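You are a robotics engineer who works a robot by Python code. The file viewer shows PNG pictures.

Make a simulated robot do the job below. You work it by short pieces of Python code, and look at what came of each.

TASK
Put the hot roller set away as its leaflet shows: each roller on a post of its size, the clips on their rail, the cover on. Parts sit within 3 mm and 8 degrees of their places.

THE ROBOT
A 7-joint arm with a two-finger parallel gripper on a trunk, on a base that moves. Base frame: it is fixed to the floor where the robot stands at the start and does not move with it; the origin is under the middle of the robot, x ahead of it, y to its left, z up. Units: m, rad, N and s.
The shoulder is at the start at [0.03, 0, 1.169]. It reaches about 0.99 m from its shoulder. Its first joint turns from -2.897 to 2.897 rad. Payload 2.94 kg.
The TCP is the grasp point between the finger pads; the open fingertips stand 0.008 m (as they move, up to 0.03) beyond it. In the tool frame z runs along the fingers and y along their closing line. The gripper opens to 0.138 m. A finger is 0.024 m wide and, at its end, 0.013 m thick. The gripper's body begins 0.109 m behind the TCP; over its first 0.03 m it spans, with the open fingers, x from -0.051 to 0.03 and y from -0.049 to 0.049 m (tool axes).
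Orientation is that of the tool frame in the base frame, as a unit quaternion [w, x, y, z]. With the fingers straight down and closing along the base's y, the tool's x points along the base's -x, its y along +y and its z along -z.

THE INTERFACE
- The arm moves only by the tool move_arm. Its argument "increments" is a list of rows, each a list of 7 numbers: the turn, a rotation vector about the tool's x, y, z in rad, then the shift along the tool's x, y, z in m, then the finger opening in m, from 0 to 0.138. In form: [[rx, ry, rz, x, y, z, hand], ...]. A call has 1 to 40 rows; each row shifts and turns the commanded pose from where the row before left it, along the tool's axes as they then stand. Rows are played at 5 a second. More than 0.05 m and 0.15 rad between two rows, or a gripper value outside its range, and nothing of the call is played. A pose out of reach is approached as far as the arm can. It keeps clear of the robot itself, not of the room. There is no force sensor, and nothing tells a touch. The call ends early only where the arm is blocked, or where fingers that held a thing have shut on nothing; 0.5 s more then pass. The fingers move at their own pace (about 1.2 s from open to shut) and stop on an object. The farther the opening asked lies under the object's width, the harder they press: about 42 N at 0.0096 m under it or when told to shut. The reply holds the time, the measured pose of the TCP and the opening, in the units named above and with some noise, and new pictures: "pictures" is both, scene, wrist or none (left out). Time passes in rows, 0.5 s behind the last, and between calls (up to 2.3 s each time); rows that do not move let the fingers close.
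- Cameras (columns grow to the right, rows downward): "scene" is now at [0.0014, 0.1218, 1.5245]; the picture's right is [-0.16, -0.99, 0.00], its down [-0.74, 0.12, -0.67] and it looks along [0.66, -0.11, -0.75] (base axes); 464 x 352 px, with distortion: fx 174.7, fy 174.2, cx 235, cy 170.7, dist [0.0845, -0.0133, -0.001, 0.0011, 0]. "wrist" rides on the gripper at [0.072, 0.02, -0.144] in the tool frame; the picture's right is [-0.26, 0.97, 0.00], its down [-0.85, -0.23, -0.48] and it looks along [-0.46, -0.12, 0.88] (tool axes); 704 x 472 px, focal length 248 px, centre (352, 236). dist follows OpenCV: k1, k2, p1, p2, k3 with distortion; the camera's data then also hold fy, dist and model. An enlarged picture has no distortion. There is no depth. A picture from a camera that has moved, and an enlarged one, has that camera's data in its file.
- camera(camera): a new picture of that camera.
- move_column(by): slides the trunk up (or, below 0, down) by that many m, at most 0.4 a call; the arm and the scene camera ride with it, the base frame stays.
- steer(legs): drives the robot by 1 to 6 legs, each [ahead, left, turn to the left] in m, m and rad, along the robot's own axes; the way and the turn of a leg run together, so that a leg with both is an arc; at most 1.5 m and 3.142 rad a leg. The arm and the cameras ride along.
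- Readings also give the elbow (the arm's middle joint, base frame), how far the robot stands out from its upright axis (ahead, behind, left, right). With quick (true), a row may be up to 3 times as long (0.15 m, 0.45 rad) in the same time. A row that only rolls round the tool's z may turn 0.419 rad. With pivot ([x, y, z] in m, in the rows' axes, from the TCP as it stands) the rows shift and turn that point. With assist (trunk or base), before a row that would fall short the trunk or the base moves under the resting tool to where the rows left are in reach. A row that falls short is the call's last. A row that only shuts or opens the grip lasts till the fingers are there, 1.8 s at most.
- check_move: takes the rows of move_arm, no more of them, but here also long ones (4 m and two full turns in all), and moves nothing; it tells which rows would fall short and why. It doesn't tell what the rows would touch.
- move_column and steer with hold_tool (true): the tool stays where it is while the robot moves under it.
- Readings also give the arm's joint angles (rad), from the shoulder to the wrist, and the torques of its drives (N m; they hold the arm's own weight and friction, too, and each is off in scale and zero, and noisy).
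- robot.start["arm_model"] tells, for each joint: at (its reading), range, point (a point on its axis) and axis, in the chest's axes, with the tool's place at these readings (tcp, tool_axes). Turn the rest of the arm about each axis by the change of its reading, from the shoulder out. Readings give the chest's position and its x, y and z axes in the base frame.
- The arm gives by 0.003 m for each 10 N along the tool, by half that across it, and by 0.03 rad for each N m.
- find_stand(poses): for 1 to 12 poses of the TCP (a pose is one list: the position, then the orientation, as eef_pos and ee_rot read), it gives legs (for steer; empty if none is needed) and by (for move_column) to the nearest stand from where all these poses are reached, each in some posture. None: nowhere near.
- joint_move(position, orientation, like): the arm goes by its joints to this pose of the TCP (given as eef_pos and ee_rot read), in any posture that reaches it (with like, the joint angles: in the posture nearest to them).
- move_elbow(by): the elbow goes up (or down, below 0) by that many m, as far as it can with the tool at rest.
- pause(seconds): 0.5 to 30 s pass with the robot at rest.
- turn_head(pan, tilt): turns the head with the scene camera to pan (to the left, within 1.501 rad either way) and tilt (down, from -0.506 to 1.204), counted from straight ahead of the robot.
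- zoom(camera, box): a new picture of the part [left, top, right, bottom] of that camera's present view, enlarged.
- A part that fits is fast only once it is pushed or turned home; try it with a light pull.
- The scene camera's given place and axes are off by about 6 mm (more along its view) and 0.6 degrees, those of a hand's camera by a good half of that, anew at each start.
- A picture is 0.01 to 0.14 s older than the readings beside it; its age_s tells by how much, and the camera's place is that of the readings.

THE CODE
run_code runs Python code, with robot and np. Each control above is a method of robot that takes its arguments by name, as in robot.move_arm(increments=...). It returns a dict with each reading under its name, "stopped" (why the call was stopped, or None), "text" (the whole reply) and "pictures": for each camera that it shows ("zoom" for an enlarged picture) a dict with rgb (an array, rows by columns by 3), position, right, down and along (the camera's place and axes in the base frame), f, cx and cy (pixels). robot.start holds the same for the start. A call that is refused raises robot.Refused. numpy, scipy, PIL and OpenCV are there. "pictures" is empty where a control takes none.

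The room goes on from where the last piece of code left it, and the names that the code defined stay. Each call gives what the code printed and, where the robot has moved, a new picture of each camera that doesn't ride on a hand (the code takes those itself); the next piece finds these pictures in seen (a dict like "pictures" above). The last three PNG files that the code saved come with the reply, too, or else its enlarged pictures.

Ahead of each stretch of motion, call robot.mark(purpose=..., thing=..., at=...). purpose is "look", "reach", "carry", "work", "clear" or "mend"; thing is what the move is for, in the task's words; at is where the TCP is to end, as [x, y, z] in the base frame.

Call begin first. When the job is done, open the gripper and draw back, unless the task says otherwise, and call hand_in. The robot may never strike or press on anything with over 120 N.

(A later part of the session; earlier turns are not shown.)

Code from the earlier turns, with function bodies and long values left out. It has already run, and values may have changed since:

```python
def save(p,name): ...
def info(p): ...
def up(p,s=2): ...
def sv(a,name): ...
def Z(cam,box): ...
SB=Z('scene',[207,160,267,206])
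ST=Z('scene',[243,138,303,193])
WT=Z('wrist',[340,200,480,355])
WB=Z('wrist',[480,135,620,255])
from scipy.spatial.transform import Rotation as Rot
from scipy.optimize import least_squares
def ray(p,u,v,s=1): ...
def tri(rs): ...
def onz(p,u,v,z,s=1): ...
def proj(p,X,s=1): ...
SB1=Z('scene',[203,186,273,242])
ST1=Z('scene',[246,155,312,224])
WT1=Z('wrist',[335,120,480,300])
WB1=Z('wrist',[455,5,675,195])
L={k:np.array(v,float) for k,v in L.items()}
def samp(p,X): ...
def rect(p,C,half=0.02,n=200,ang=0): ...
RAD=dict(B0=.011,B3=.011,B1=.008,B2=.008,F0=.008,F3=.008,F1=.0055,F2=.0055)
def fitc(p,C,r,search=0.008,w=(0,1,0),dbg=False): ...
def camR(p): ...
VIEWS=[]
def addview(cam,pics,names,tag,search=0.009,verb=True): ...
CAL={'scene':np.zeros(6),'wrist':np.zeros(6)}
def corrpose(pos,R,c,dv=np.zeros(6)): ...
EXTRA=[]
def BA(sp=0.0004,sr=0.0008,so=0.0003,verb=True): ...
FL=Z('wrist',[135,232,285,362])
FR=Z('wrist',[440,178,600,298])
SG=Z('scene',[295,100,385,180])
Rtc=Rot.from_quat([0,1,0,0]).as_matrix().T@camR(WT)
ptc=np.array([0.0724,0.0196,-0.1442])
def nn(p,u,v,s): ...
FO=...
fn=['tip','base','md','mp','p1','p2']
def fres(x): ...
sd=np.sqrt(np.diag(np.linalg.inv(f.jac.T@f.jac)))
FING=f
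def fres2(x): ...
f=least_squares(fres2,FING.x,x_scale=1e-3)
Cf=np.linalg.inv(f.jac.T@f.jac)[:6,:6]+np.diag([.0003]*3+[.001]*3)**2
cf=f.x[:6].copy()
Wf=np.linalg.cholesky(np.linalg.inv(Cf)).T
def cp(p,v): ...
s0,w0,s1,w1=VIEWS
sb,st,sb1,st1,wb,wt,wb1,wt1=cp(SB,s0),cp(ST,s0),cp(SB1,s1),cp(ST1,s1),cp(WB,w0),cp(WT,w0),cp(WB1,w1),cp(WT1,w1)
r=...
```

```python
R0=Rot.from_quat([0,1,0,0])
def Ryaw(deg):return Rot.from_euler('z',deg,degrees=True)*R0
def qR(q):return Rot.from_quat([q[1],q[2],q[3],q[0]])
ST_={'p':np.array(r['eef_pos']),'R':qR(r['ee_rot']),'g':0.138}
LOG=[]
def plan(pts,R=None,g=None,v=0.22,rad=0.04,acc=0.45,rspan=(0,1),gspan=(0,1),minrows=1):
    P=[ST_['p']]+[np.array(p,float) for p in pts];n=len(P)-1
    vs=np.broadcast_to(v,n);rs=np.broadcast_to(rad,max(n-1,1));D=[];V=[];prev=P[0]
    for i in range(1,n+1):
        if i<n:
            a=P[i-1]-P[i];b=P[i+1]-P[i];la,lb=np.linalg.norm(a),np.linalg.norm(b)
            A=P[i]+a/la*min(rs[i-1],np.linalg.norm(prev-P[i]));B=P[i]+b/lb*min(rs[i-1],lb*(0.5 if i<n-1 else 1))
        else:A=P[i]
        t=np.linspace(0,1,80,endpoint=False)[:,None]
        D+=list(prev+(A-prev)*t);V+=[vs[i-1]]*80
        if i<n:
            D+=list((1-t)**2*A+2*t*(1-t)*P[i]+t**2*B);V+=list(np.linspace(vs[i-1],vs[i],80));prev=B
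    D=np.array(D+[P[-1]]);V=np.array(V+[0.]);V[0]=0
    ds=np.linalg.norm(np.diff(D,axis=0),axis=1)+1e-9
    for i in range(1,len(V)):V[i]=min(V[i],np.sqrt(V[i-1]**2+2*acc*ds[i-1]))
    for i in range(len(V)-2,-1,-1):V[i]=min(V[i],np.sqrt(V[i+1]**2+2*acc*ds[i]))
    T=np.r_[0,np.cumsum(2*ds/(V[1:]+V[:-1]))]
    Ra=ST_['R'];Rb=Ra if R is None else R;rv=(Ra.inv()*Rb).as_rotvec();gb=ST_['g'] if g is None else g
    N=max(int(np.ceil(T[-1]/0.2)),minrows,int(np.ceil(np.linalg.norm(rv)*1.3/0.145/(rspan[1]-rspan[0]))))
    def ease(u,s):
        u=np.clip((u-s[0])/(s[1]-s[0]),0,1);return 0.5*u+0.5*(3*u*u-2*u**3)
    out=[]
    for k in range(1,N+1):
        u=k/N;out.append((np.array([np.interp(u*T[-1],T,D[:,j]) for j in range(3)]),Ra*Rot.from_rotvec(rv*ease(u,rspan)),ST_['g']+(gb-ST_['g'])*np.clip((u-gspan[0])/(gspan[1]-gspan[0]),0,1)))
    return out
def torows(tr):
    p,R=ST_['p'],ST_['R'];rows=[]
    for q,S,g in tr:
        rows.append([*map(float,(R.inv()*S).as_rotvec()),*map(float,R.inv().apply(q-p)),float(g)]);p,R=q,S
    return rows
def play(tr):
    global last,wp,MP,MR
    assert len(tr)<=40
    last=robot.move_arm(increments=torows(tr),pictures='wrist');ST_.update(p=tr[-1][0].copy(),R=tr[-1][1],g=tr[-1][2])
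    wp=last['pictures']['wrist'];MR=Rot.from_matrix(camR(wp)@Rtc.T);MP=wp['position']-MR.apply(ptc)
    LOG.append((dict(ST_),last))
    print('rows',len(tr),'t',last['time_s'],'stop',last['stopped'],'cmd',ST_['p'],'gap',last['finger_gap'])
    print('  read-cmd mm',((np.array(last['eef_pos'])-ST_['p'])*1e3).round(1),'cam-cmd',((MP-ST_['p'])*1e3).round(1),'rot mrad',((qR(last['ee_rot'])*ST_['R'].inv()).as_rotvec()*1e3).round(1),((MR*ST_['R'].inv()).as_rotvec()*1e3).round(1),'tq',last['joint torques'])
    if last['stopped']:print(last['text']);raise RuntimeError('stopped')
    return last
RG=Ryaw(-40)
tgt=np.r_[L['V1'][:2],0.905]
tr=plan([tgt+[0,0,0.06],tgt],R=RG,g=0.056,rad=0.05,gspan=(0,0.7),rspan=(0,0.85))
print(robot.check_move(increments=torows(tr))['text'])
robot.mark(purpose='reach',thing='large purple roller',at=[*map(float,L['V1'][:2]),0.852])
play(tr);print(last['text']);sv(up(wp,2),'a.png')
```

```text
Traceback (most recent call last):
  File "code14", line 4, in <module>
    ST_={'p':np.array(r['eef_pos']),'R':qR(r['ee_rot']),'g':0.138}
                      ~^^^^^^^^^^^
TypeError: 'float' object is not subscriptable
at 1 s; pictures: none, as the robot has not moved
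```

```python
ST_={'p':np.array([0.5354,-0.2868,1.0821]),'R':qR([-0.003,0,1,0]),'g':0.138}
LOG=[]
def plan(pts,R=None,g=None,v=0.22,rad=0.04,acc=0.45,rspan=(0,1),gspan=(0,1),minrows=1):
    P=[ST_['p']]+[np.array(p,float) for p in pts];n=len(P)-1
    vs=np.broadcast_to(v,n);rs=np.broadcast_to(rad,max(n-1,1));D=[];V=[];prev=P[0]
    for i in range(1,n+1):
        if i<n:
            a=P[i-1]-P[i];b=P[i+1]-P[i];la,lb=np.linalg.norm(a),np.linalg.norm(b)
            A=P[i]+a/la*min(rs[i-1],np.linalg.norm(prev-P[i]));B=P[i]+b/lb*min(rs[i-1],lb*(0.5 if i<n-1 else 1))
        else:A=P[i]
        t=np.linspace(0,1,80,endpoint=False)[:,None]
        D+=list(prev+(A-prev)*t);V+=[vs[i-1]]*80
        if i<n:
            D+=list((1-t)**2*A+2*t*(1-t)*P[i]+t**2*B);V+=list(np.linspace(vs[i-1],vs[i],80));prev=B
    D=np.array(D+[P[-1]]);V=np.array(V+[0.]);V[0]=0
    ds=np.linalg.norm(np.diff(D,axis=0),axis=1)+1e-9
    for i in range(1,len(V)):V[i]=min(V[i],np.sqrt(V[i-1]**2+2*acc*ds[i-1]))
    for i in range(len(V)-2,-1,-1):V[i]=min(V[i],np.sqrt(V[i+1]**2+2*acc*ds[i]))
    T=np.r_[0,np.cumsum(2*ds/(V[1:]+V[:-1]))]
    Ra=ST_['R'];Rb=Ra if R is None else R;rv=(Ra.inv()*Rb).as_rotvec();gb=ST_['g'] if g is None else g
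    N=max(int(np.ceil(T[-1]/0.2)),minrows,int(np.ceil(np.linalg.norm(rv)*1.3/0.145/(rspan[1]-rspan[0]))))
    def ease(u,s):
        u=np.clip((u-s[0])/(s[1]-s[0]),0,1);return 0.5*u+0.5*(3*u*u-2*u**3)
    out=[]
    for k in range(1,N+1):
        u=k/N;out.append((np.array([np.interp(u*T[-1],T,D[:,j]) for j in range(3)]),Ra*Rot.from_rotvec(rv*ease(u,rspan)),ST_['g']+(gb-ST_['g'])*np.clip((u-gspan[0])/(gspan[1]-gspan[0]),0,1)))
    return out
def torows(tr):
    p,R=ST_['p'],ST_['R'];rows=[]
    for q,S,g in tr:
        rows.append([*map(float,(R.inv()*S).as_rotvec()),*map(float,R.inv().apply(q-p)),float(g)]);p,R=q,S
    return rows
def play(tr):
    global last,wp,MP,MR
    assert len(tr)<=40
    last=robot.move_arm(increments=torows(tr),pictures='wrist');ST_.update(p=tr[-1][0].copy(),R=tr[-1][1],g=tr[-1][2])
    wp=last['pictures']['wrist'];MR=Rot.from_matrix(camR(wp)@Rtc.T);MP=wp['position']-MR.apply(ptc)
    LOG.append((dict(ST_),last))
    print('rows',len(tr),'t',last['time_s'],'stop',last['stopped'],'cmd',ST_['p'],'gap',last['finger_gap'])
    print('  read-cmd mm',((np.array(last['eef_pos'])-ST_['p'])*1e3).round(1),'cam-cmd',((MP-ST_['p'])*1e3).round(1),'rot mrad',((qR(last['ee_rot'])*ST_['R'].inv()).as_rotvec()*1e3).round(1),((MR*ST_['R'].inv()).as_rotvec()*1e3).round(1),'tq',last['joint torques'])
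    if last['stopped']:print(last['text']);raise RuntimeError('stopped')
    return last
RG=Ryaw(-40)
tgt=np.r_[L['V1'][:2],0.905]
tr=plan([tgt+[0,0,0.06],tgt],R=RG,g=0.056,rad=0.05,gspan=(0,0.7),rspan=(0,0.85))
print(robot.check_move(increments=torows(tr))['text'])
robot.mark(purpose='reach',thing='large purple roller',at=[*map(float,L['V1'][:2]),0.852])
play(tr);print(last['text']);sv(up(wp,2),'a.png')
```

```text
every row is in reach
rows 11 t 3.9 stop None cmd [ 0.7517 -0.1466  0.905 ] gap 0.0557
  read-cmd mm [-2.4  1.8 -0.5] cam-cmd [-1.6  0.9 -0.4] rot mrad [-0.7 -1.9 -2.3] [-0.3 -1.3 -1.8] tq [0.68, -19.67, 1.68, -5.59, 0.18, -0.3, -0.14]
time_s: 3.9
eef_pos: [0.7493, -0.1448, 0.9045]
ee_rot: [0.001, 0.343, 0.939, 0.0]
finger_gap: 0.0557
joint angles: [0.185, 0.819, -0.033, 1.506, 0.031, 0.817, 0.471]
joint torques: [0.68, -19.67, 1.68, -5.59, 0.18, -0.3, -0.14]
elbow: [0.4789, -0.0829, 1.3915]
joints allow a turn about the tool's z of: [3.142, -4.189]
trunk travel left (down, up): [-0.39, 0.064]
robot x, y, heading: [0.1626, -0.031, -0.001]
stands out: [0.636, 0.283, 0.283, 0.283]
chest position: [0.1661, -0.0297, 1.1684]
chest axes: [[1.0, 0.0, 0.0], [0.0, 1.0, 0.0], [0.0, 0.0, 1.0]]
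head pan, tilt: [-0.161, 0.841]
at 4 s; pictures: scene, a.png
```

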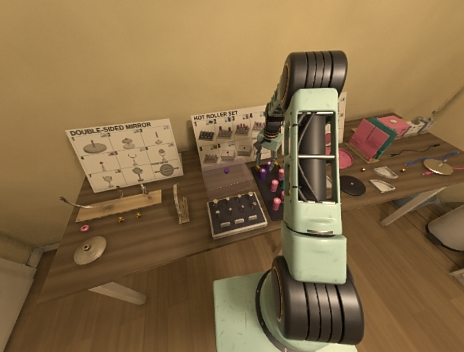

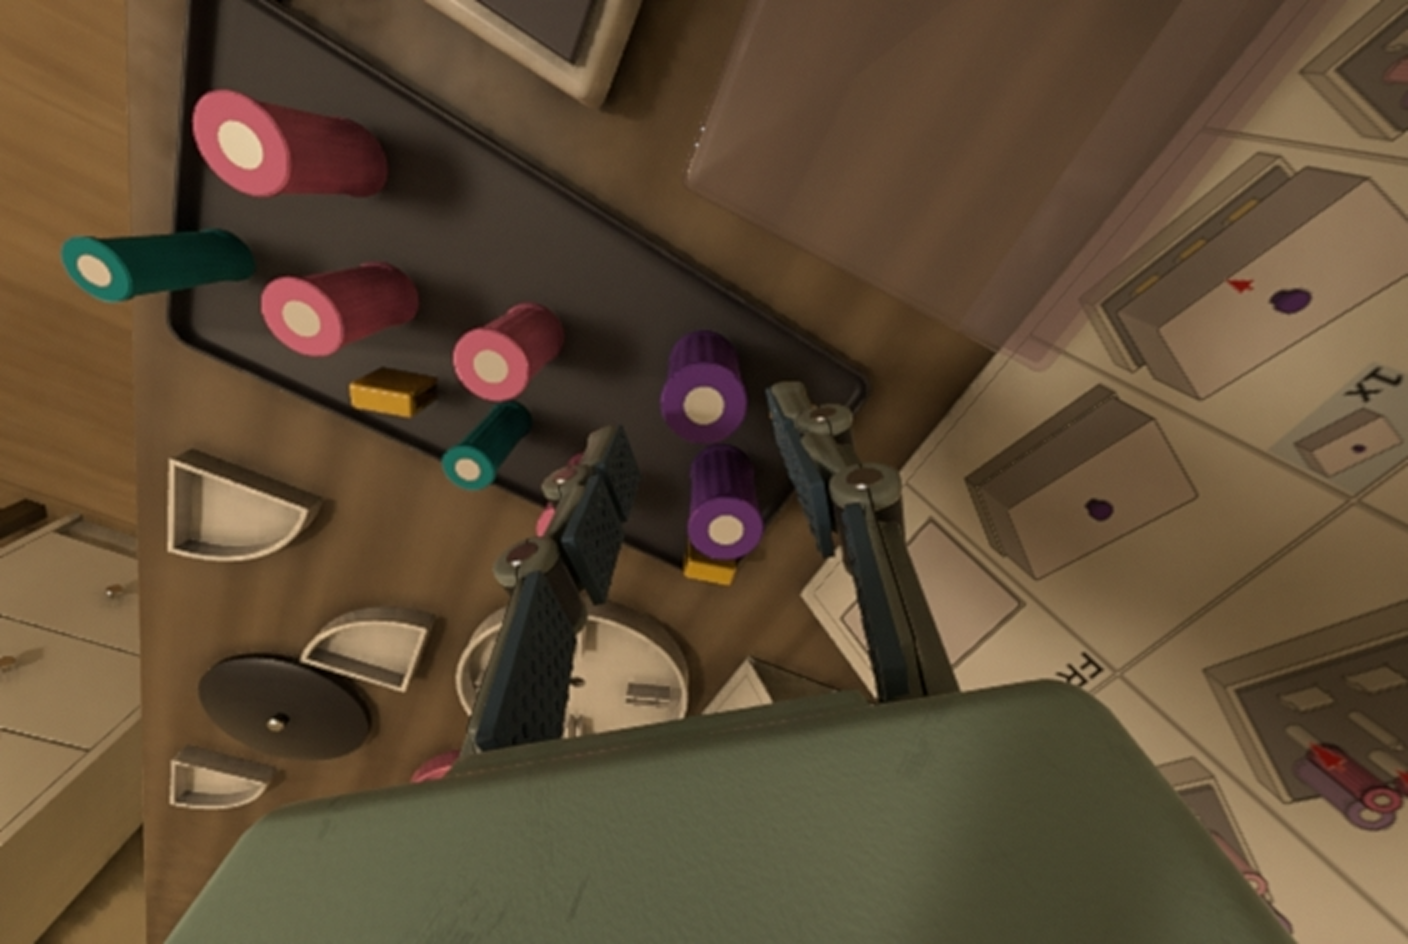

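```python
import time
def zoomat(X,wd=150,cam='wrist'):
    p=wp if cam=='wrist' else seen['scene'];h,w_=p['rgb'].shape[:2];ht=wd*h/w_
    u,v=proj(p,X)
    if not(0<u<w_ and 0<v<h):return None
    l=float(np.clip(u-wd/2,0,w_-wd));t=float(np.clip(v-ht/2,0,h-ht))
    return Z(cam,[int(l),int(t),int(l+wd),int(t+ht)])
def wview(names,tag,wd=176):
    pics=[]
    for k in names:
        if any(90<proj(p,L[k])[0]<614 and 90<proj(p,L[k])[1]<382 for p in pics):continue
        p=zoomat(L[k],wd)
        if p is not None:pics.append(p)
    v=addview('wrist',pics,names,tag,verb=False)
    print(tag,{k:(float(round(o['r']*1e3,2)),float(round(o['inl'],2))) for k,o in v['obs'].items()});return v
t0=time.time()
v=wview(['V1','V2','P1','P2','P3','G1','G2'],'w2'); print(time.time()-t0)
BA()
```

```text
w2 {'V1': (8.54, 1.0), 'V2': (8.56, 1.0), 'P1': (6.95, 1.0), 'P2': (6.95, 1.0), 'P3': (6.95, 1.0), 'G1': (5.41, 1.0), 'G2': (5.42, 0.96)}
3.593538284301758
s0 16 rms 0.34 [-0.11  0.03 -0.13 -0.17  0.16  0.31]
w0 11 rms 0.10 [ 0.06  0.   -0.28  0.01  0.31 -0.39]
s1 14 rms 0.34 [ 0.11  0.01  0.12  0.12 -0.2  -0.25]
w1 16 rms 0.21 [-0.2   0.24  0.23  0.13 -0.16  0.53]
w2 7 rms 0.10 [ 0.15 -0.29  0.06 -0.3   0.04  0.25]
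scene [-6.6  2.2 -0.8  4.2 -0.4 -8.7] [1.6 1.2 1.6 1.3 1.8 1.3]
wrist [ 0.48 -2.51 -2.9  -1.31  4.33 -6.13] [0.4  0.53 1.09 1.01 1.   1.03]
B0 [0.5888 0.1162 0.8629] [0.7 0.8 1.2]
B1 [0.5943 0.0625 0.8629] [0.7 0.7 1.2]
B2 [0.5998 0.0086 0.8629] [0.6 0.6 1.2]
B3 [ 0.6052 -0.0451  0.8629] [0.6 0.6 1.2]
F0 [0.5351 0.1108 0.8629] [0.7 0.8 1.2]
F1 [0.5405 0.057  0.8629] [0.7 0.7 1.2]
F2 [0.546  0.0031 0.8629] [0.6 0.6 1.2]
F3 [ 0.5513 -0.0507  0.8629] [0.6 0.6 1.2]
G1 [ 0.526  -0.2366  0.8432] [0.5 0.5 1.1]
G2 [ 0.6787 -0.2366  0.8432] [0.5 0.5 1.1]
P1 [ 0.5639 -0.16    0.8433] [0.5 0.5 1.1]
P2 [ 0.5964 -0.2094  0.8432] [0.5 0.5 1.1]
P3 [ 0.6674 -0.1837  0.8432] [0.5 0.5 1.1]
P4 [ 0.7346 -0.2425  0.8432] [0.6 0.5 1.1]
V1 [ 0.7517 -0.1459  0.8432] [0.6 0.5 1.1]
V2 [ 0.7995 -0.1944  0.8432] [0.6 0.6 1.1]
at 4 s; pictures: 036_zoom.png, 037_zoom.png, 038_zoom.png
```

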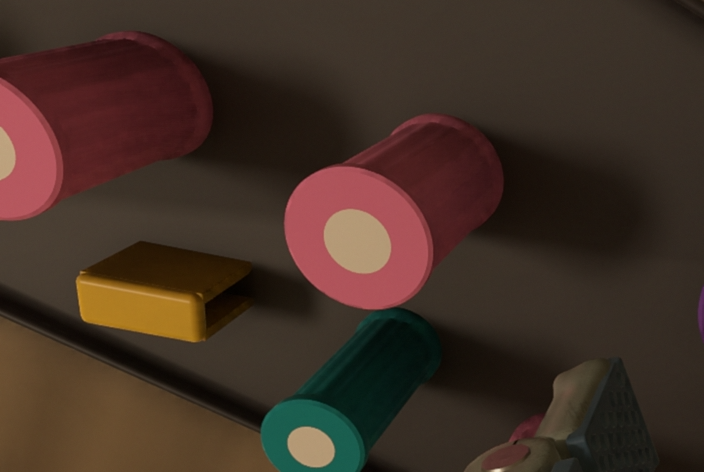

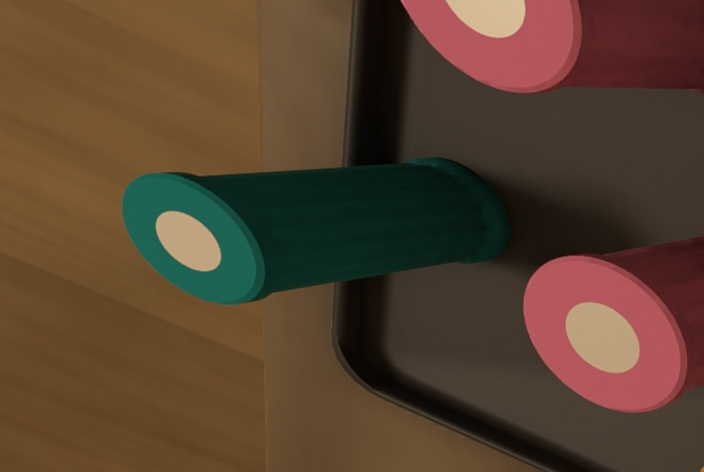

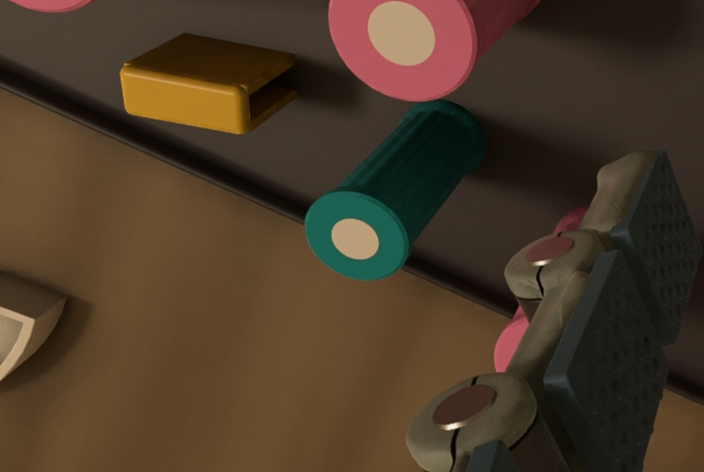

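```python
ST_['p']=MP.copy()
ZG=0.851
tr=plan([np.r_[L['V1'][:2],ZG]],v=0.10)
tr+=[(tr[-1][0],tr[-1][1],0.029)]
play(tr)
p=zoomat(L['V1'],176);sv(up(p,2),'a.png')
def cw(p):return cp(p,dict(cam='wrist'))
f=fitc(cw(p),L['V1'],RAD['V1']);print(f['C'],f['r'],f['inl'],'in tool',MR.inv().apply(f['C']-MP))
```

```text
rows 5 t 5.5 stop None cmd [ 0.7517 -0.1459  0.851 ] gap 0.0288
  read-cmd mm [-0.9  0.1  0.4] cam-cmd [-0.3 -1.1  0.1] rot mrad [-0.7 -1.9 -2.3] [ 1.  -0.3 -1.8] tq [0.4, -19.85, 1.46, -4.94, 0.13, -0.32, -0.13]
Traceback (most recent call last):
  File "code17", line 8, in <module>
    f=fitc(cw(p),L['V1'],RAD['V1']);print(f['C'],f['r'],f['inl'],'in tool',MR.inv().apply(f['C']-MP))
                                          ~^^^^^
TypeError: 'NoneType' object is not subscriptable
at 5 s; pictures: scene, a.png
```

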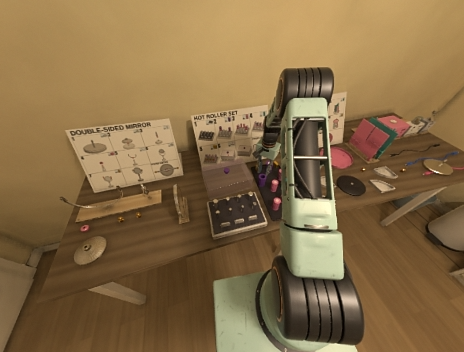

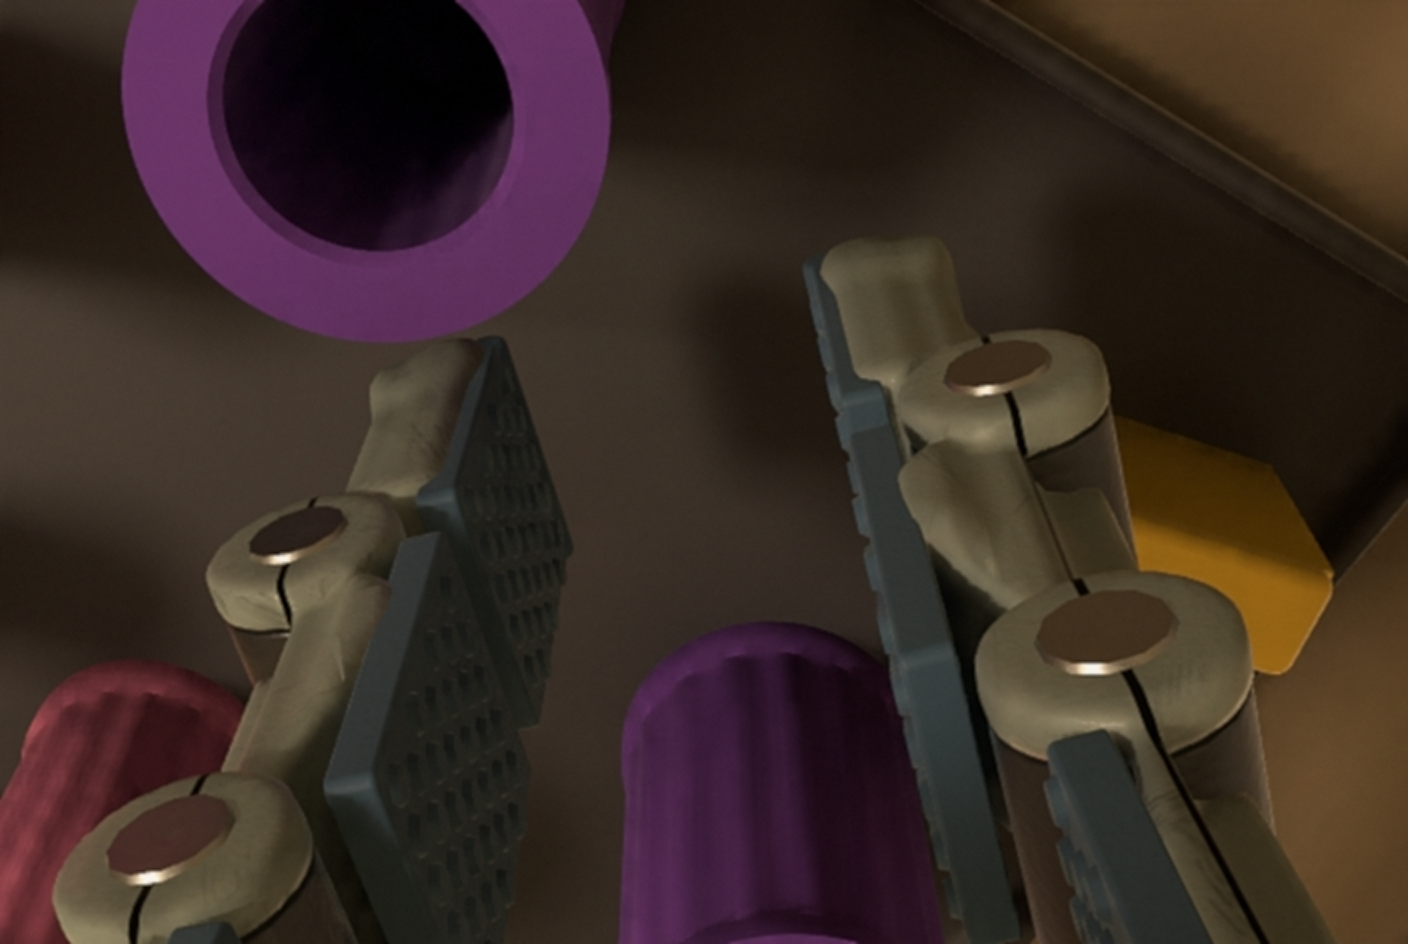

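```python
sv(up(wp,2),'a.png')
w=robot.camera(camera='wrist')['pictures']['wrist'];sv(up(w,2),'b.png');print(info(w))
s=Z('scene',[230,135,310,215]);sv(up(s,3),'c.png')
```

```text
{'position': array([ 0.7086, -0.0855,  0.9953]), 'right': array([0.8218, 0.5697, 0.001 ]), 'down': array([ 0.5005, -0.7228,  0.4764]), 'along': array([ 0.2722, -0.3911, -0.8793]), 'f': 248.0, 'cx': 352.0, 'cy': 236.0, 'age_s': 0.027}
at 5 s; pictures: a.png, b.png, c.png
```

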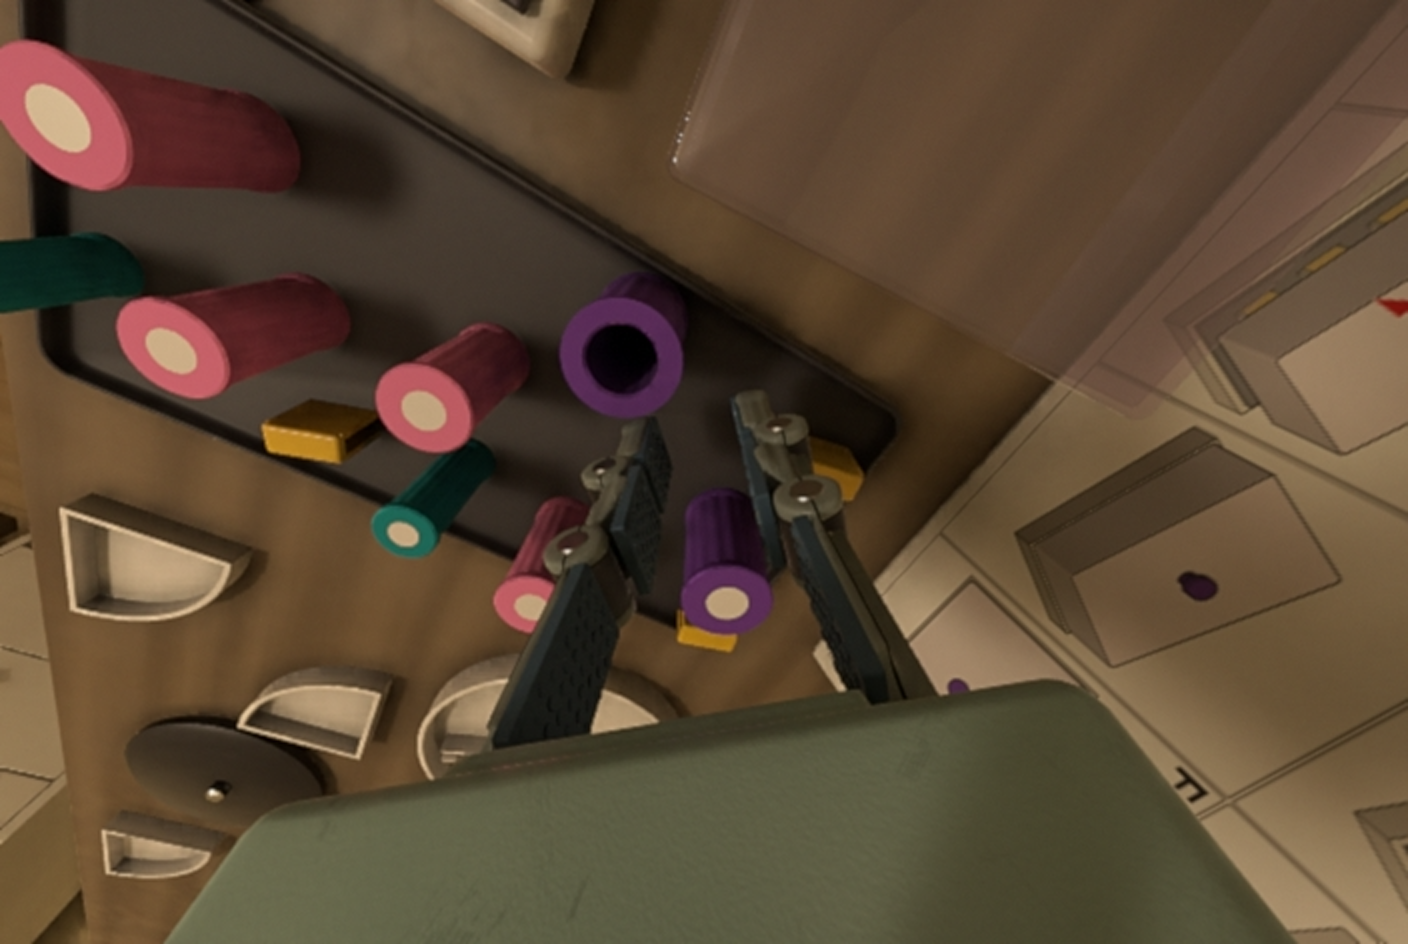

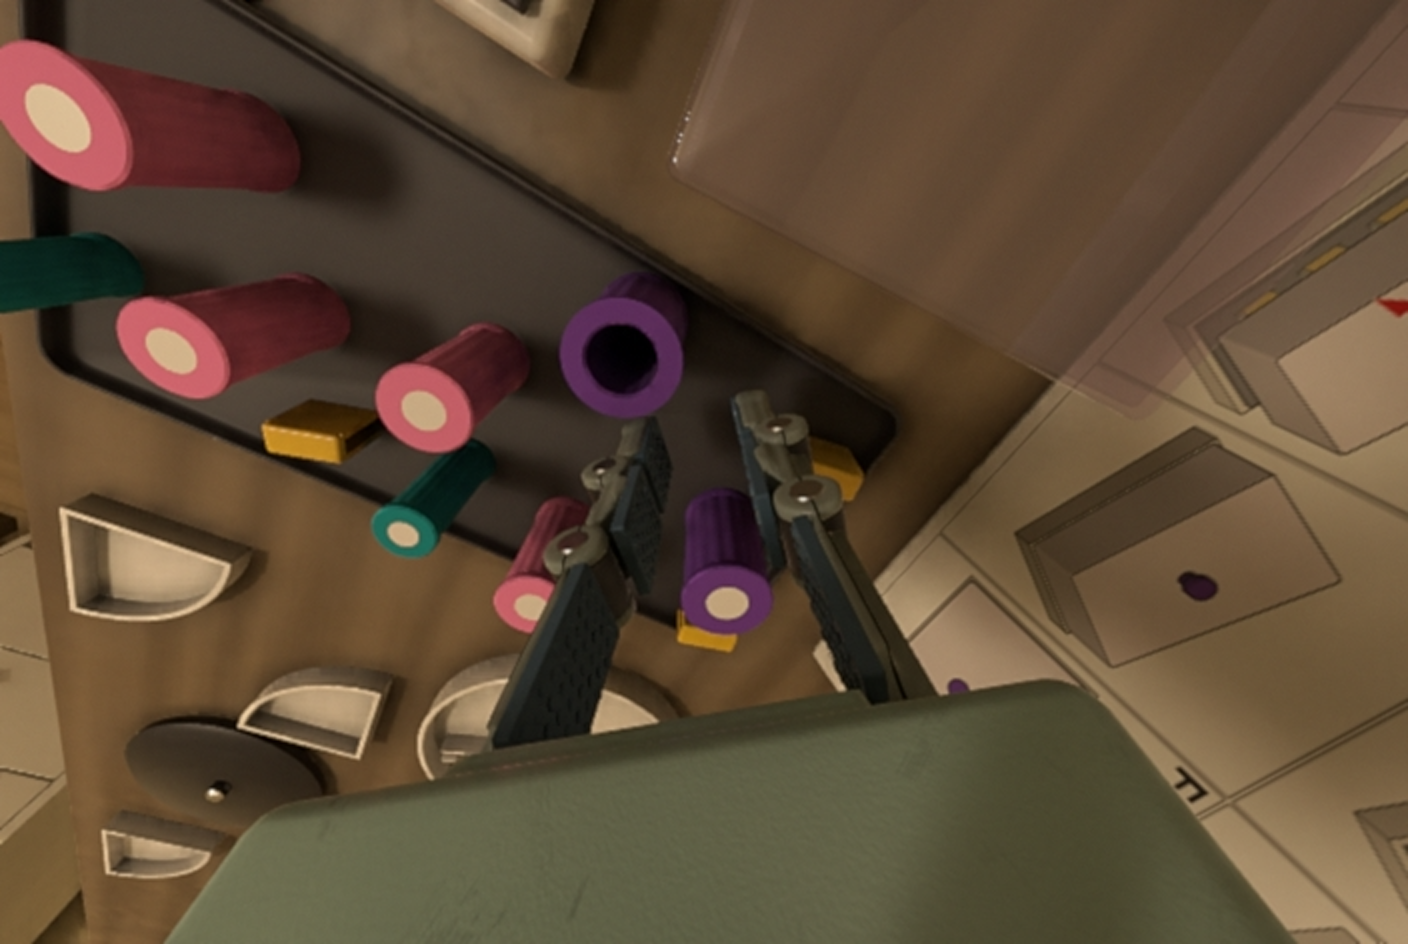

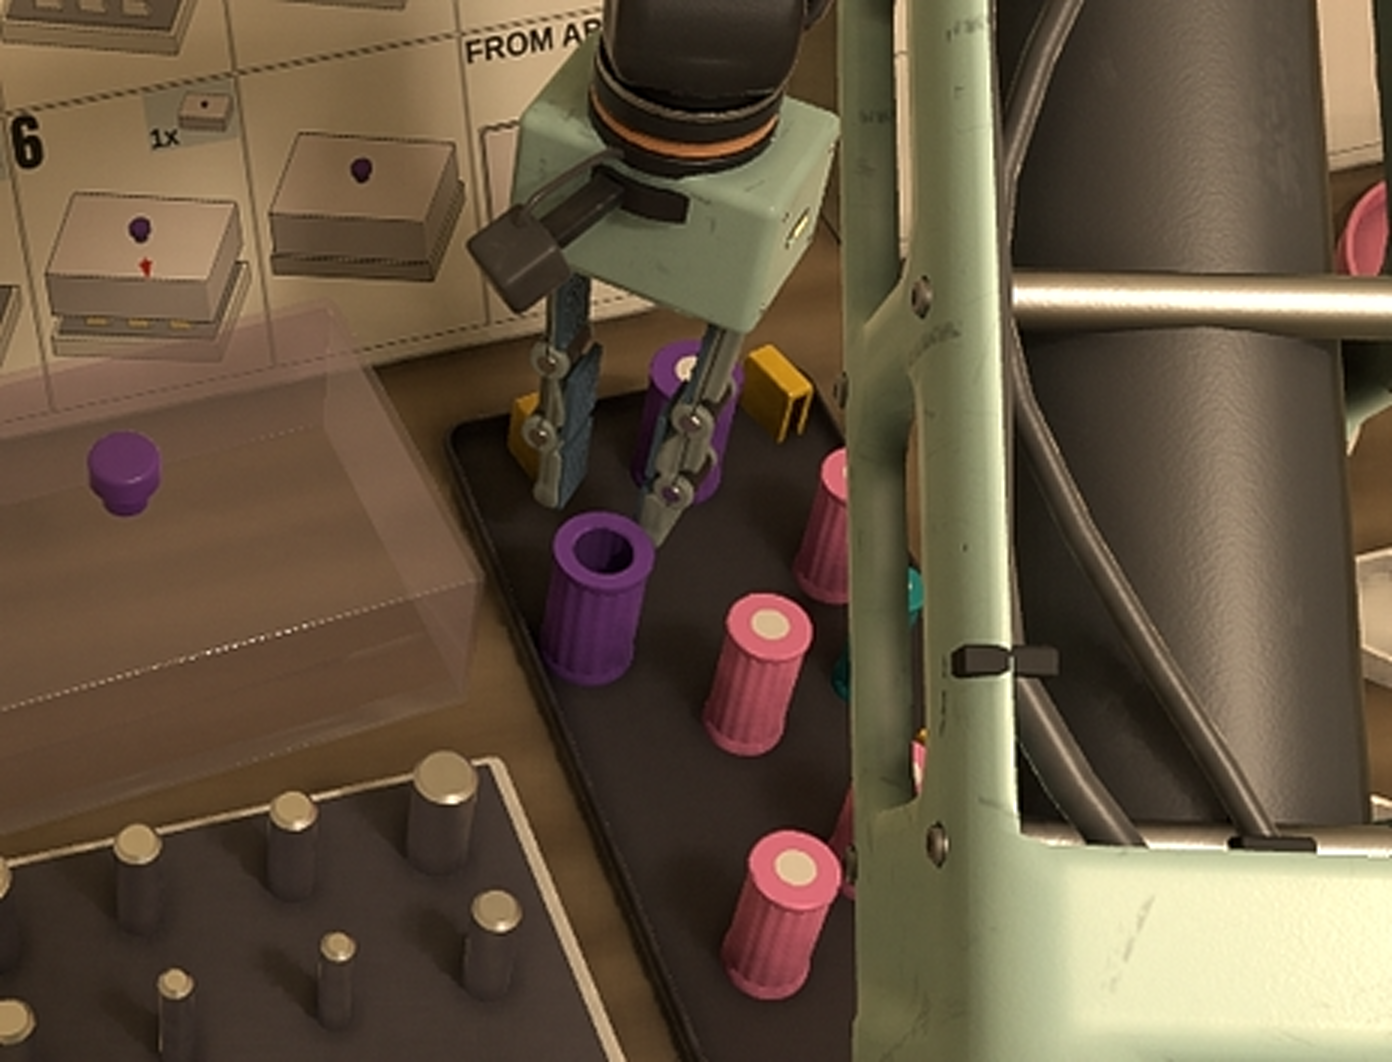

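```python
pz=p
def toolcam(p):
    P,R=corrpose(ptc,Rtc,CAL['wrist']);q=dict(p);q.update(position=P,right=R[:,0],down=R[:,1],along=R[:,2]);return q
def onx(p,u,v,x,s=2):
    o,d=ray(toolcam(p),u,v,s);return o+d*(x-o[0])/d[0]
for n,(u,v,x) in dict(p1L=(297,532,.0131),p1R=(997,364,.0131),p2L=(171,835,.0129),p2R=(1105,627,.0129),tipL=(499,336,.0118),tipR=(804,261,.0118),baseL=(455,493,.0116),baseR=(843,398,.0116)).items():print(n,onx(pz,u,v,x))
w2p=LOG[0][1]['pictures']['wrist']
for n,(u,v,x) in dict(p1R=(824,413,.0131),p2L=(523,553,.0129),p2R=(864,476,.0129),tipL=(623,425,.0118),tipR=(766,389,.0118)).items():print(n,onx(w2p,u,v,x))
print('roller top',*tri([ray(cw(wp),621,356,2),ray(cp(s,dict(cam='scene')),604,549,3)]))
print('bore',np.linalg.norm(onz(cw(pz),222,90,0.843,2)-onz(cw(pz),514,118,0.843,2)),np.linalg.norm(onz(cw(pz),208,90,0.843,2)-onz(cw(pz),526,118,0.843,2)),np.linalg.norm(onz(cw(pz),122,85,0.843,2)-onz(cw(pz),610,122,0.843,2)))
print(last['text'])
print(torows(tr) if 0 else [t[0][2] for t in tr])
s2=Z('scene',[250,155,285,190]);sv(up(s2,3),'a.png')
```

```text
p1L [ 0.0131 -0.0279 -0.0068]
p1R [ 0.0131  0.0282 -0.0067]
p2L [ 0.0129 -0.0289 -0.0461]
p2R [ 0.0129  0.0292 -0.046 ]
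tipL [ 0.0118 -0.0148  0.029 ]
tipR [0.0118 0.0147 0.0288]
baseL [ 0.0116 -0.0157 -0.0032]
baseR [ 0.0116  0.0162 -0.0028]
p1R [ 0.0131  0.0417 -0.0072]
p2L [ 0.0129 -0.042  -0.0466]
p2R [ 0.0129  0.0426 -0.046 ]
tipL [ 0.0118 -0.0273  0.0278]
tipR [0.0118 0.0278 0.0283]
roller top [ 0.7102 -0.1308  0.8461] [0.0002, 0.0002]
bore 0.022804916924492092 0.024831895258620104 0.038099498862228125
time_s: 5.5
eef_pos: [0.7508, -0.1458, 0.8514]
ee_rot: [0.001, 0.343, 0.939, 0.0]
finger_gap: 0.0288
joint angles: [0.187, 0.92, -0.03, 1.489, 0.037, 0.731, 0.468]
joint torques: [0.4, -19.85, 1.46, -4.94, 0.13, -0.32, -0.13]
elbow: [0.4971, -0.0878, 1.3637]
joints allow a turn about the tool's z of: [3.142, -4.189]
trunk travel left (down, up): [-0.39, 0.064]
robot x, y, heading: [0.1626, -0.031, -0.001]
stands out: [0.638, 0.283, 0.283, 0.283]
chest position: [0.166, -0.0297, 1.1684]
chest axes: [[1.0, 0.0001, 0.0001], [-0.0001, 1.0, 0.0], [-0.0001, 0.0, 1.0]]
head pan, tilt: [-0.161, 0.841]
[np.float64(0.8964934141234698), np.float64(0.8777882866120567), np.float64(0.8590831591006435), np.float64(0.851), np.float64(0.851)]
at 5 s; pictures: a.png
```

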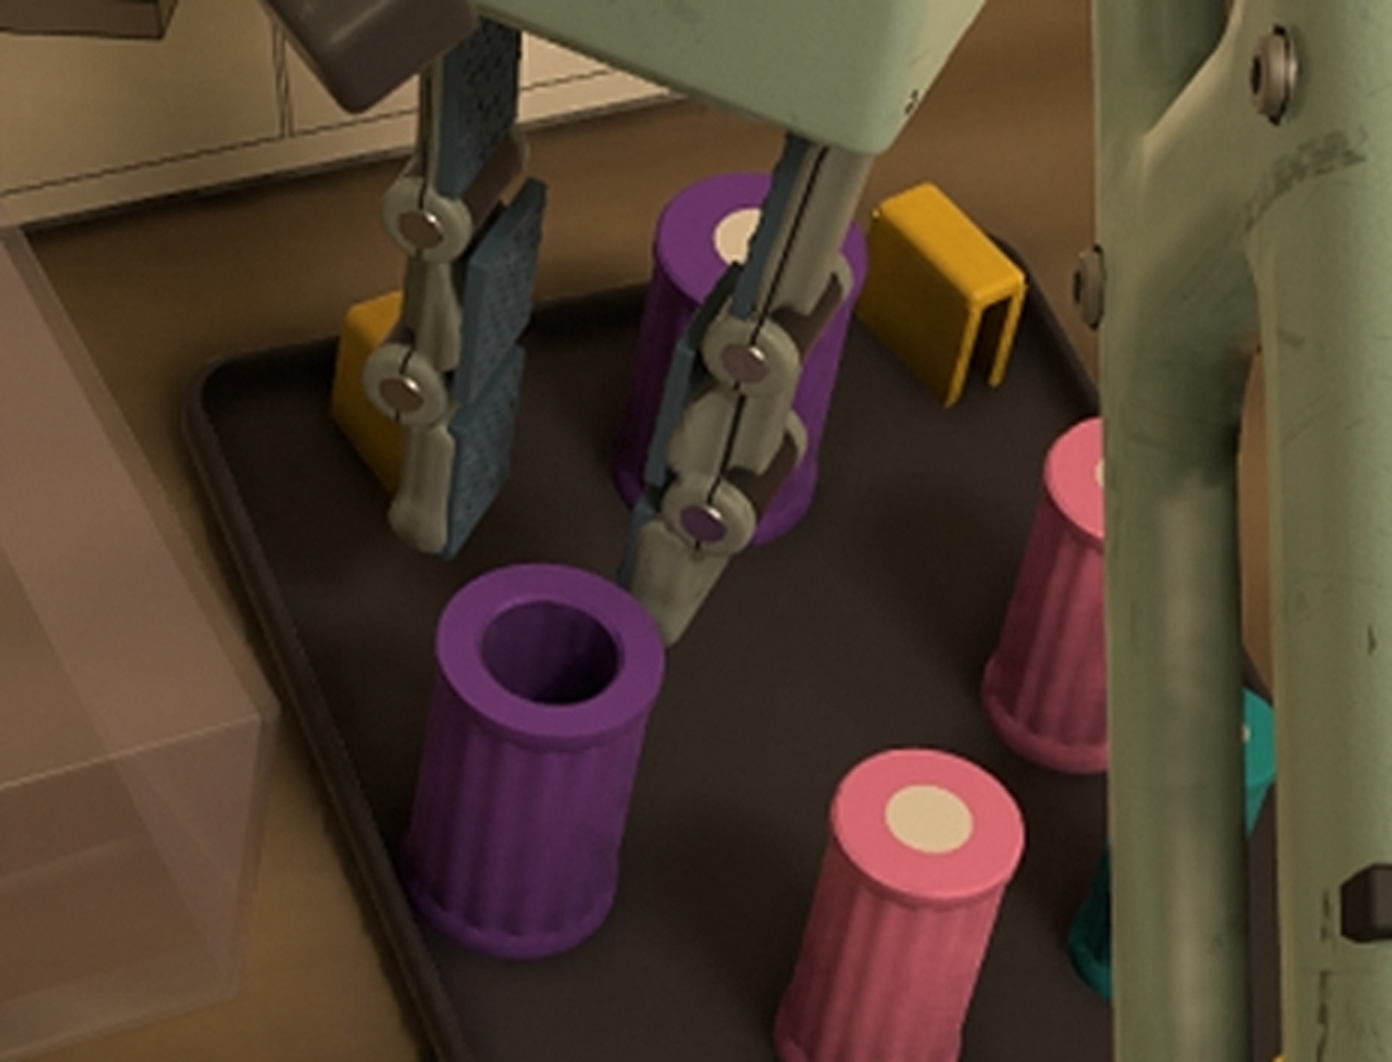

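```python
def chk(names,wd=176):
    out={}
    for k in names:
        p=zoomat(L[k],wd)
        if p is None:continue
        f=fitc(cw(p),L[k],RAD[k])
        if f and f['inl']>0.5:out[k]=f;print(k,((f['C']-L[k])*1e3).round(2)[:2],round(f['r']*1e3,2),round(f['inl'],2),end=' | ')
    print();return out
o=chk(['V2','P1','P2','P3','P4','G2'])
assert np.linalg.norm(o['V2']['C']-L['V2'])<0.0015
robot.mark(purpose='reach',thing='large purple roller',at=[*map(float,L['V2'][:2]),0.848])
a=ST_['p'].copy()
tr=plan([np.r_[a[:2],0.905],np.r_[L['V2'][:2],0.905],np.r_[L['V2'][:2],0.848]],g=0.052,v=[0.15,0.15,0.08],rad=0.022,gspan=(0.25,0.5))
play(tr)
o=chk(['V2','P3','P4','G2'])
sv(up(wp,2),'a.png');sv(up(zoomat(L['V2']),2),'b.png')
```

```text
V2 [-0.93 -0.83] 8.61 1.0 | P1 [-1.07 -1.1 ] 7.02 1.0 | P2 [-0.97 -1.13] 7.01 1.0 | P3 [-0.82 -1.01] 7.01 1.0 | P4 [-0.84 -0.86] 7.01 0.74 | G2 [-0.82 -0.99] 5.45 1.0 | 
rows 9 t 7.7 stop None cmd [ 0.7995 -0.1944  0.848 ] gap 0.0519
  read-cmd mm [-0.8 -0.6  1.2] cam-cmd [-0.4 -2.1  0.7] rot mrad [ 0.5 -4.4 -2.3] [ 2.1 -3.2 -1.3] tq [0.09, -21.15, 1.54, -4.91, 0.1, -0.28, 0.0]
V2 [-0.7  -1.33] 8.6 1.0 | P3 [-0.67 -1.44] 7.0 1.0 | P4 [-0.65 -1.33] 6.99 1.0 | G2 [-0.62 -1.39] 5.44 1.0 |
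at 8 s; pictures: scene, a.png, b.png
```

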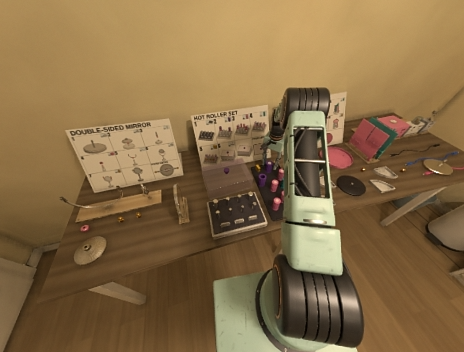

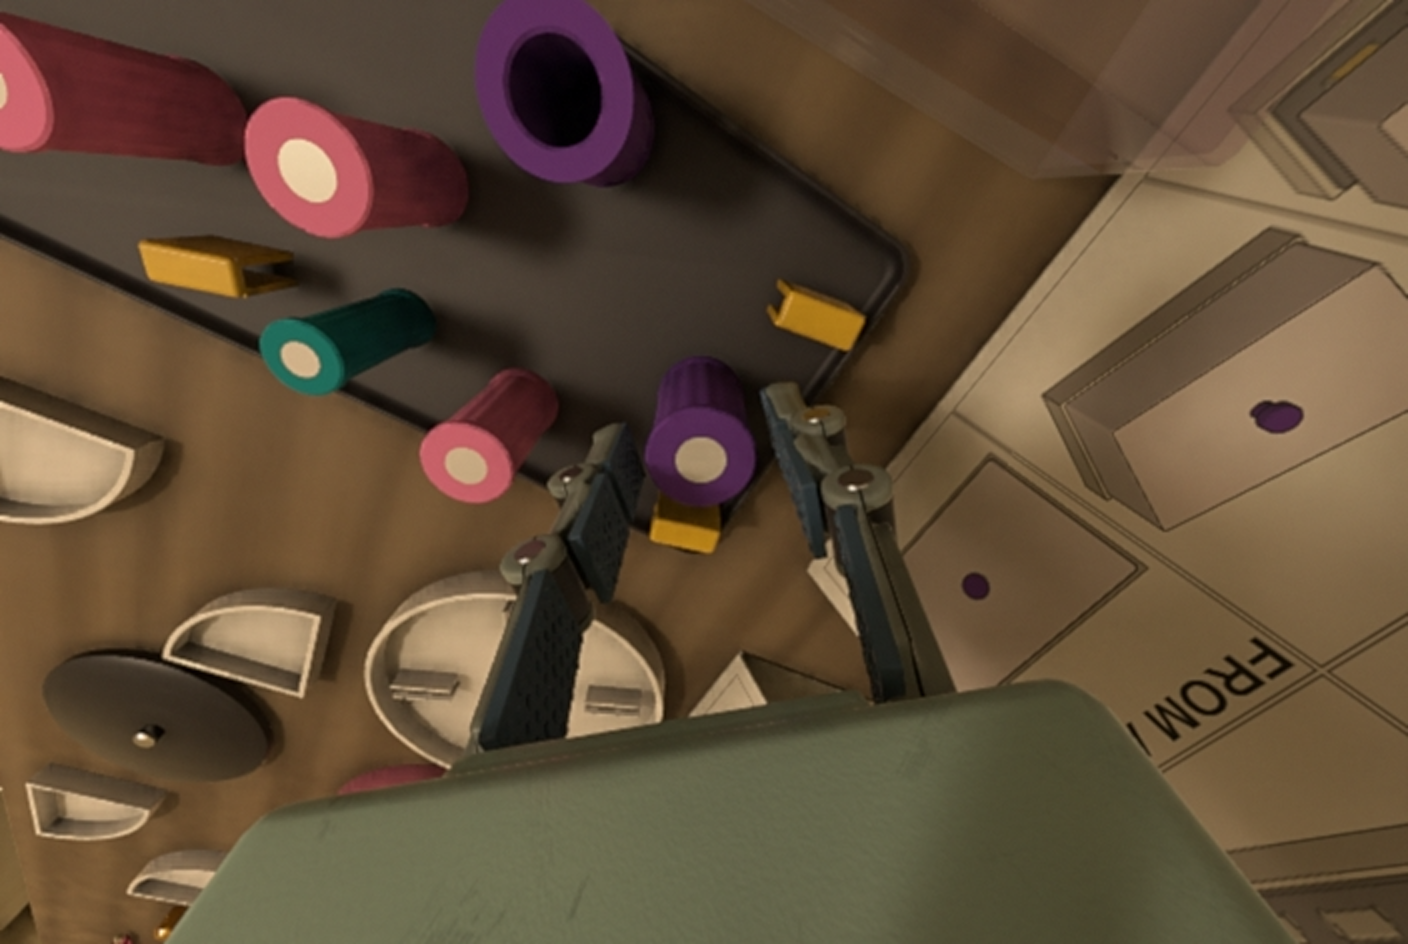

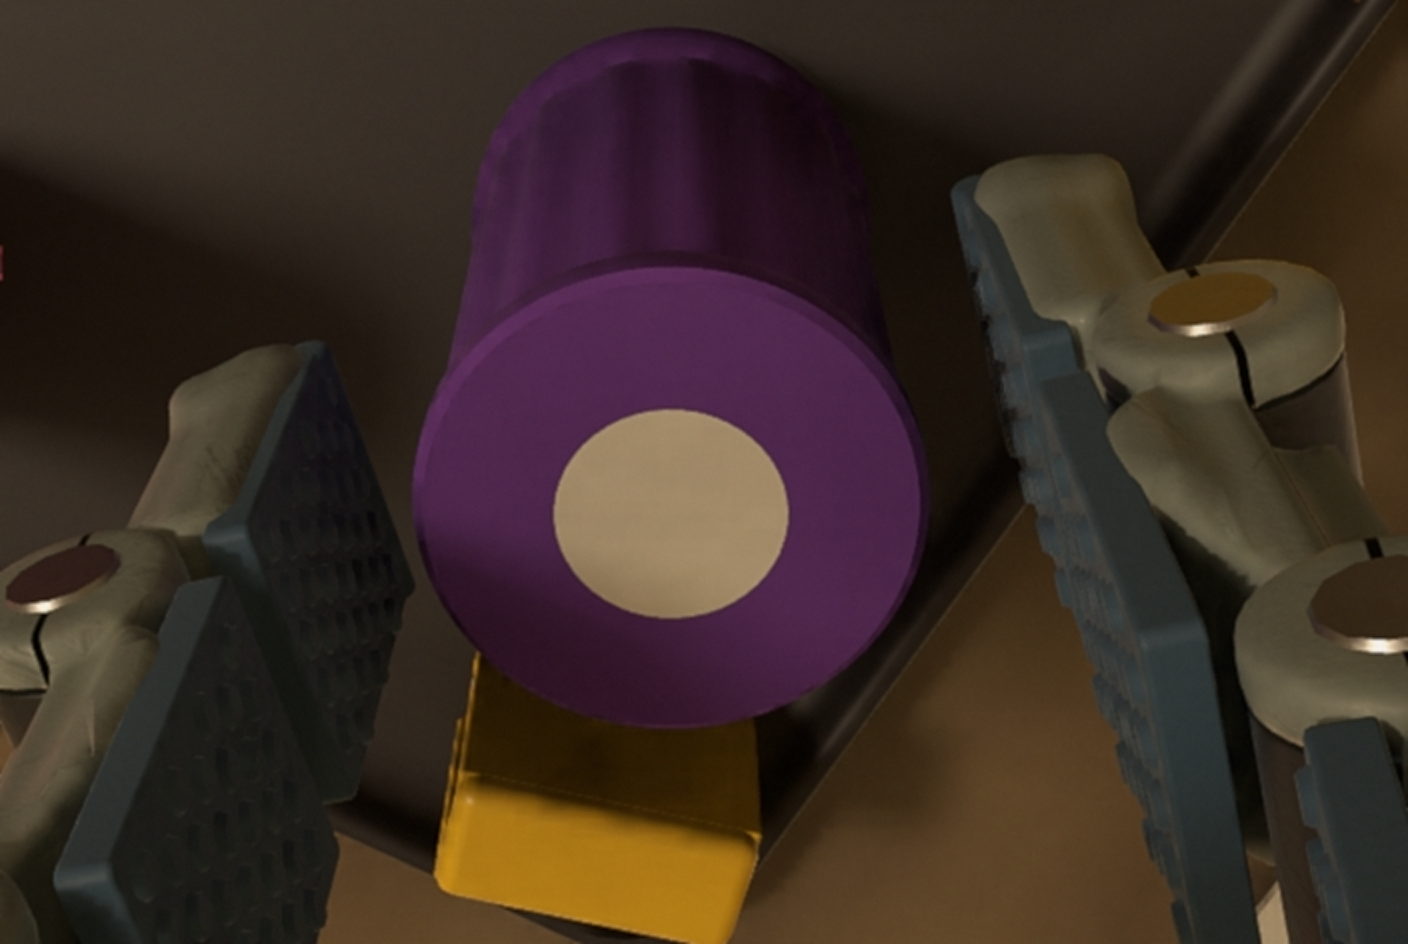

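```python
def grip(gs):
    global last,wp,MP,MR
    last=robot.move_arm(increments=[[0,0,0,0,0,0,float(g)] for g in gs],pictures='wrist');ST_['g']=gs[-1]
    wp=last['pictures']['wrist'];MR=Rot.from_matrix(camR(wp)@Rtc.T);MP=wp['position']-MR.apply(ptc);LOG.append((dict(ST_),last))
    print('t',last['time_s'],'stop',last['stopped'],'gap',last['finger_gap'],'read-cmd',((np.array(last['eef_pos'])-ST_['p'])*1e3).round(1),'cam-cmd',((MP-ST_['p'])*1e3).round(1),((MR*ST_['R'].inv()).as_rotvec()*1e3).round(1),last['joint torques'])
CLP=[(cw(zoomat([0.803,-0.14,0.81])),cw(zoomat([0.81,-0.245,0.81])),cw(zoomat([0.62,-0.25,0.81])))]
PV1=cw(zoomat([0.71,-0.131,0.843],176))
grip([0.042,0.038,0.0345])
o=chk(['V2','P3','P4','G2'])
sv(up(wp,2),'a.png');sv(up(zoomat(L['V2']),2),'b.png')
```

```text
t 8.6 stop None gap 0.0372 read-cmd [-0.7 -0.5  1.3] cam-cmd [-0.3 -2.1  0.8] [ 1.8 -3.7 -1.3] [-0.01, -21.39, 1.3, -5.4, 0.17, -0.25, -0.07]
V2 [-0.74 -1.71] 8.59 1.0 | P3 [-0.53 -1.65] 7.0 1.0 | P4 [-0.51 -1.5 ] 7.0 1.0 | G2 [-0.48 -1.59] 5.43 1.0 |
at 9 s; pictures: scene, a.png, b.png
```

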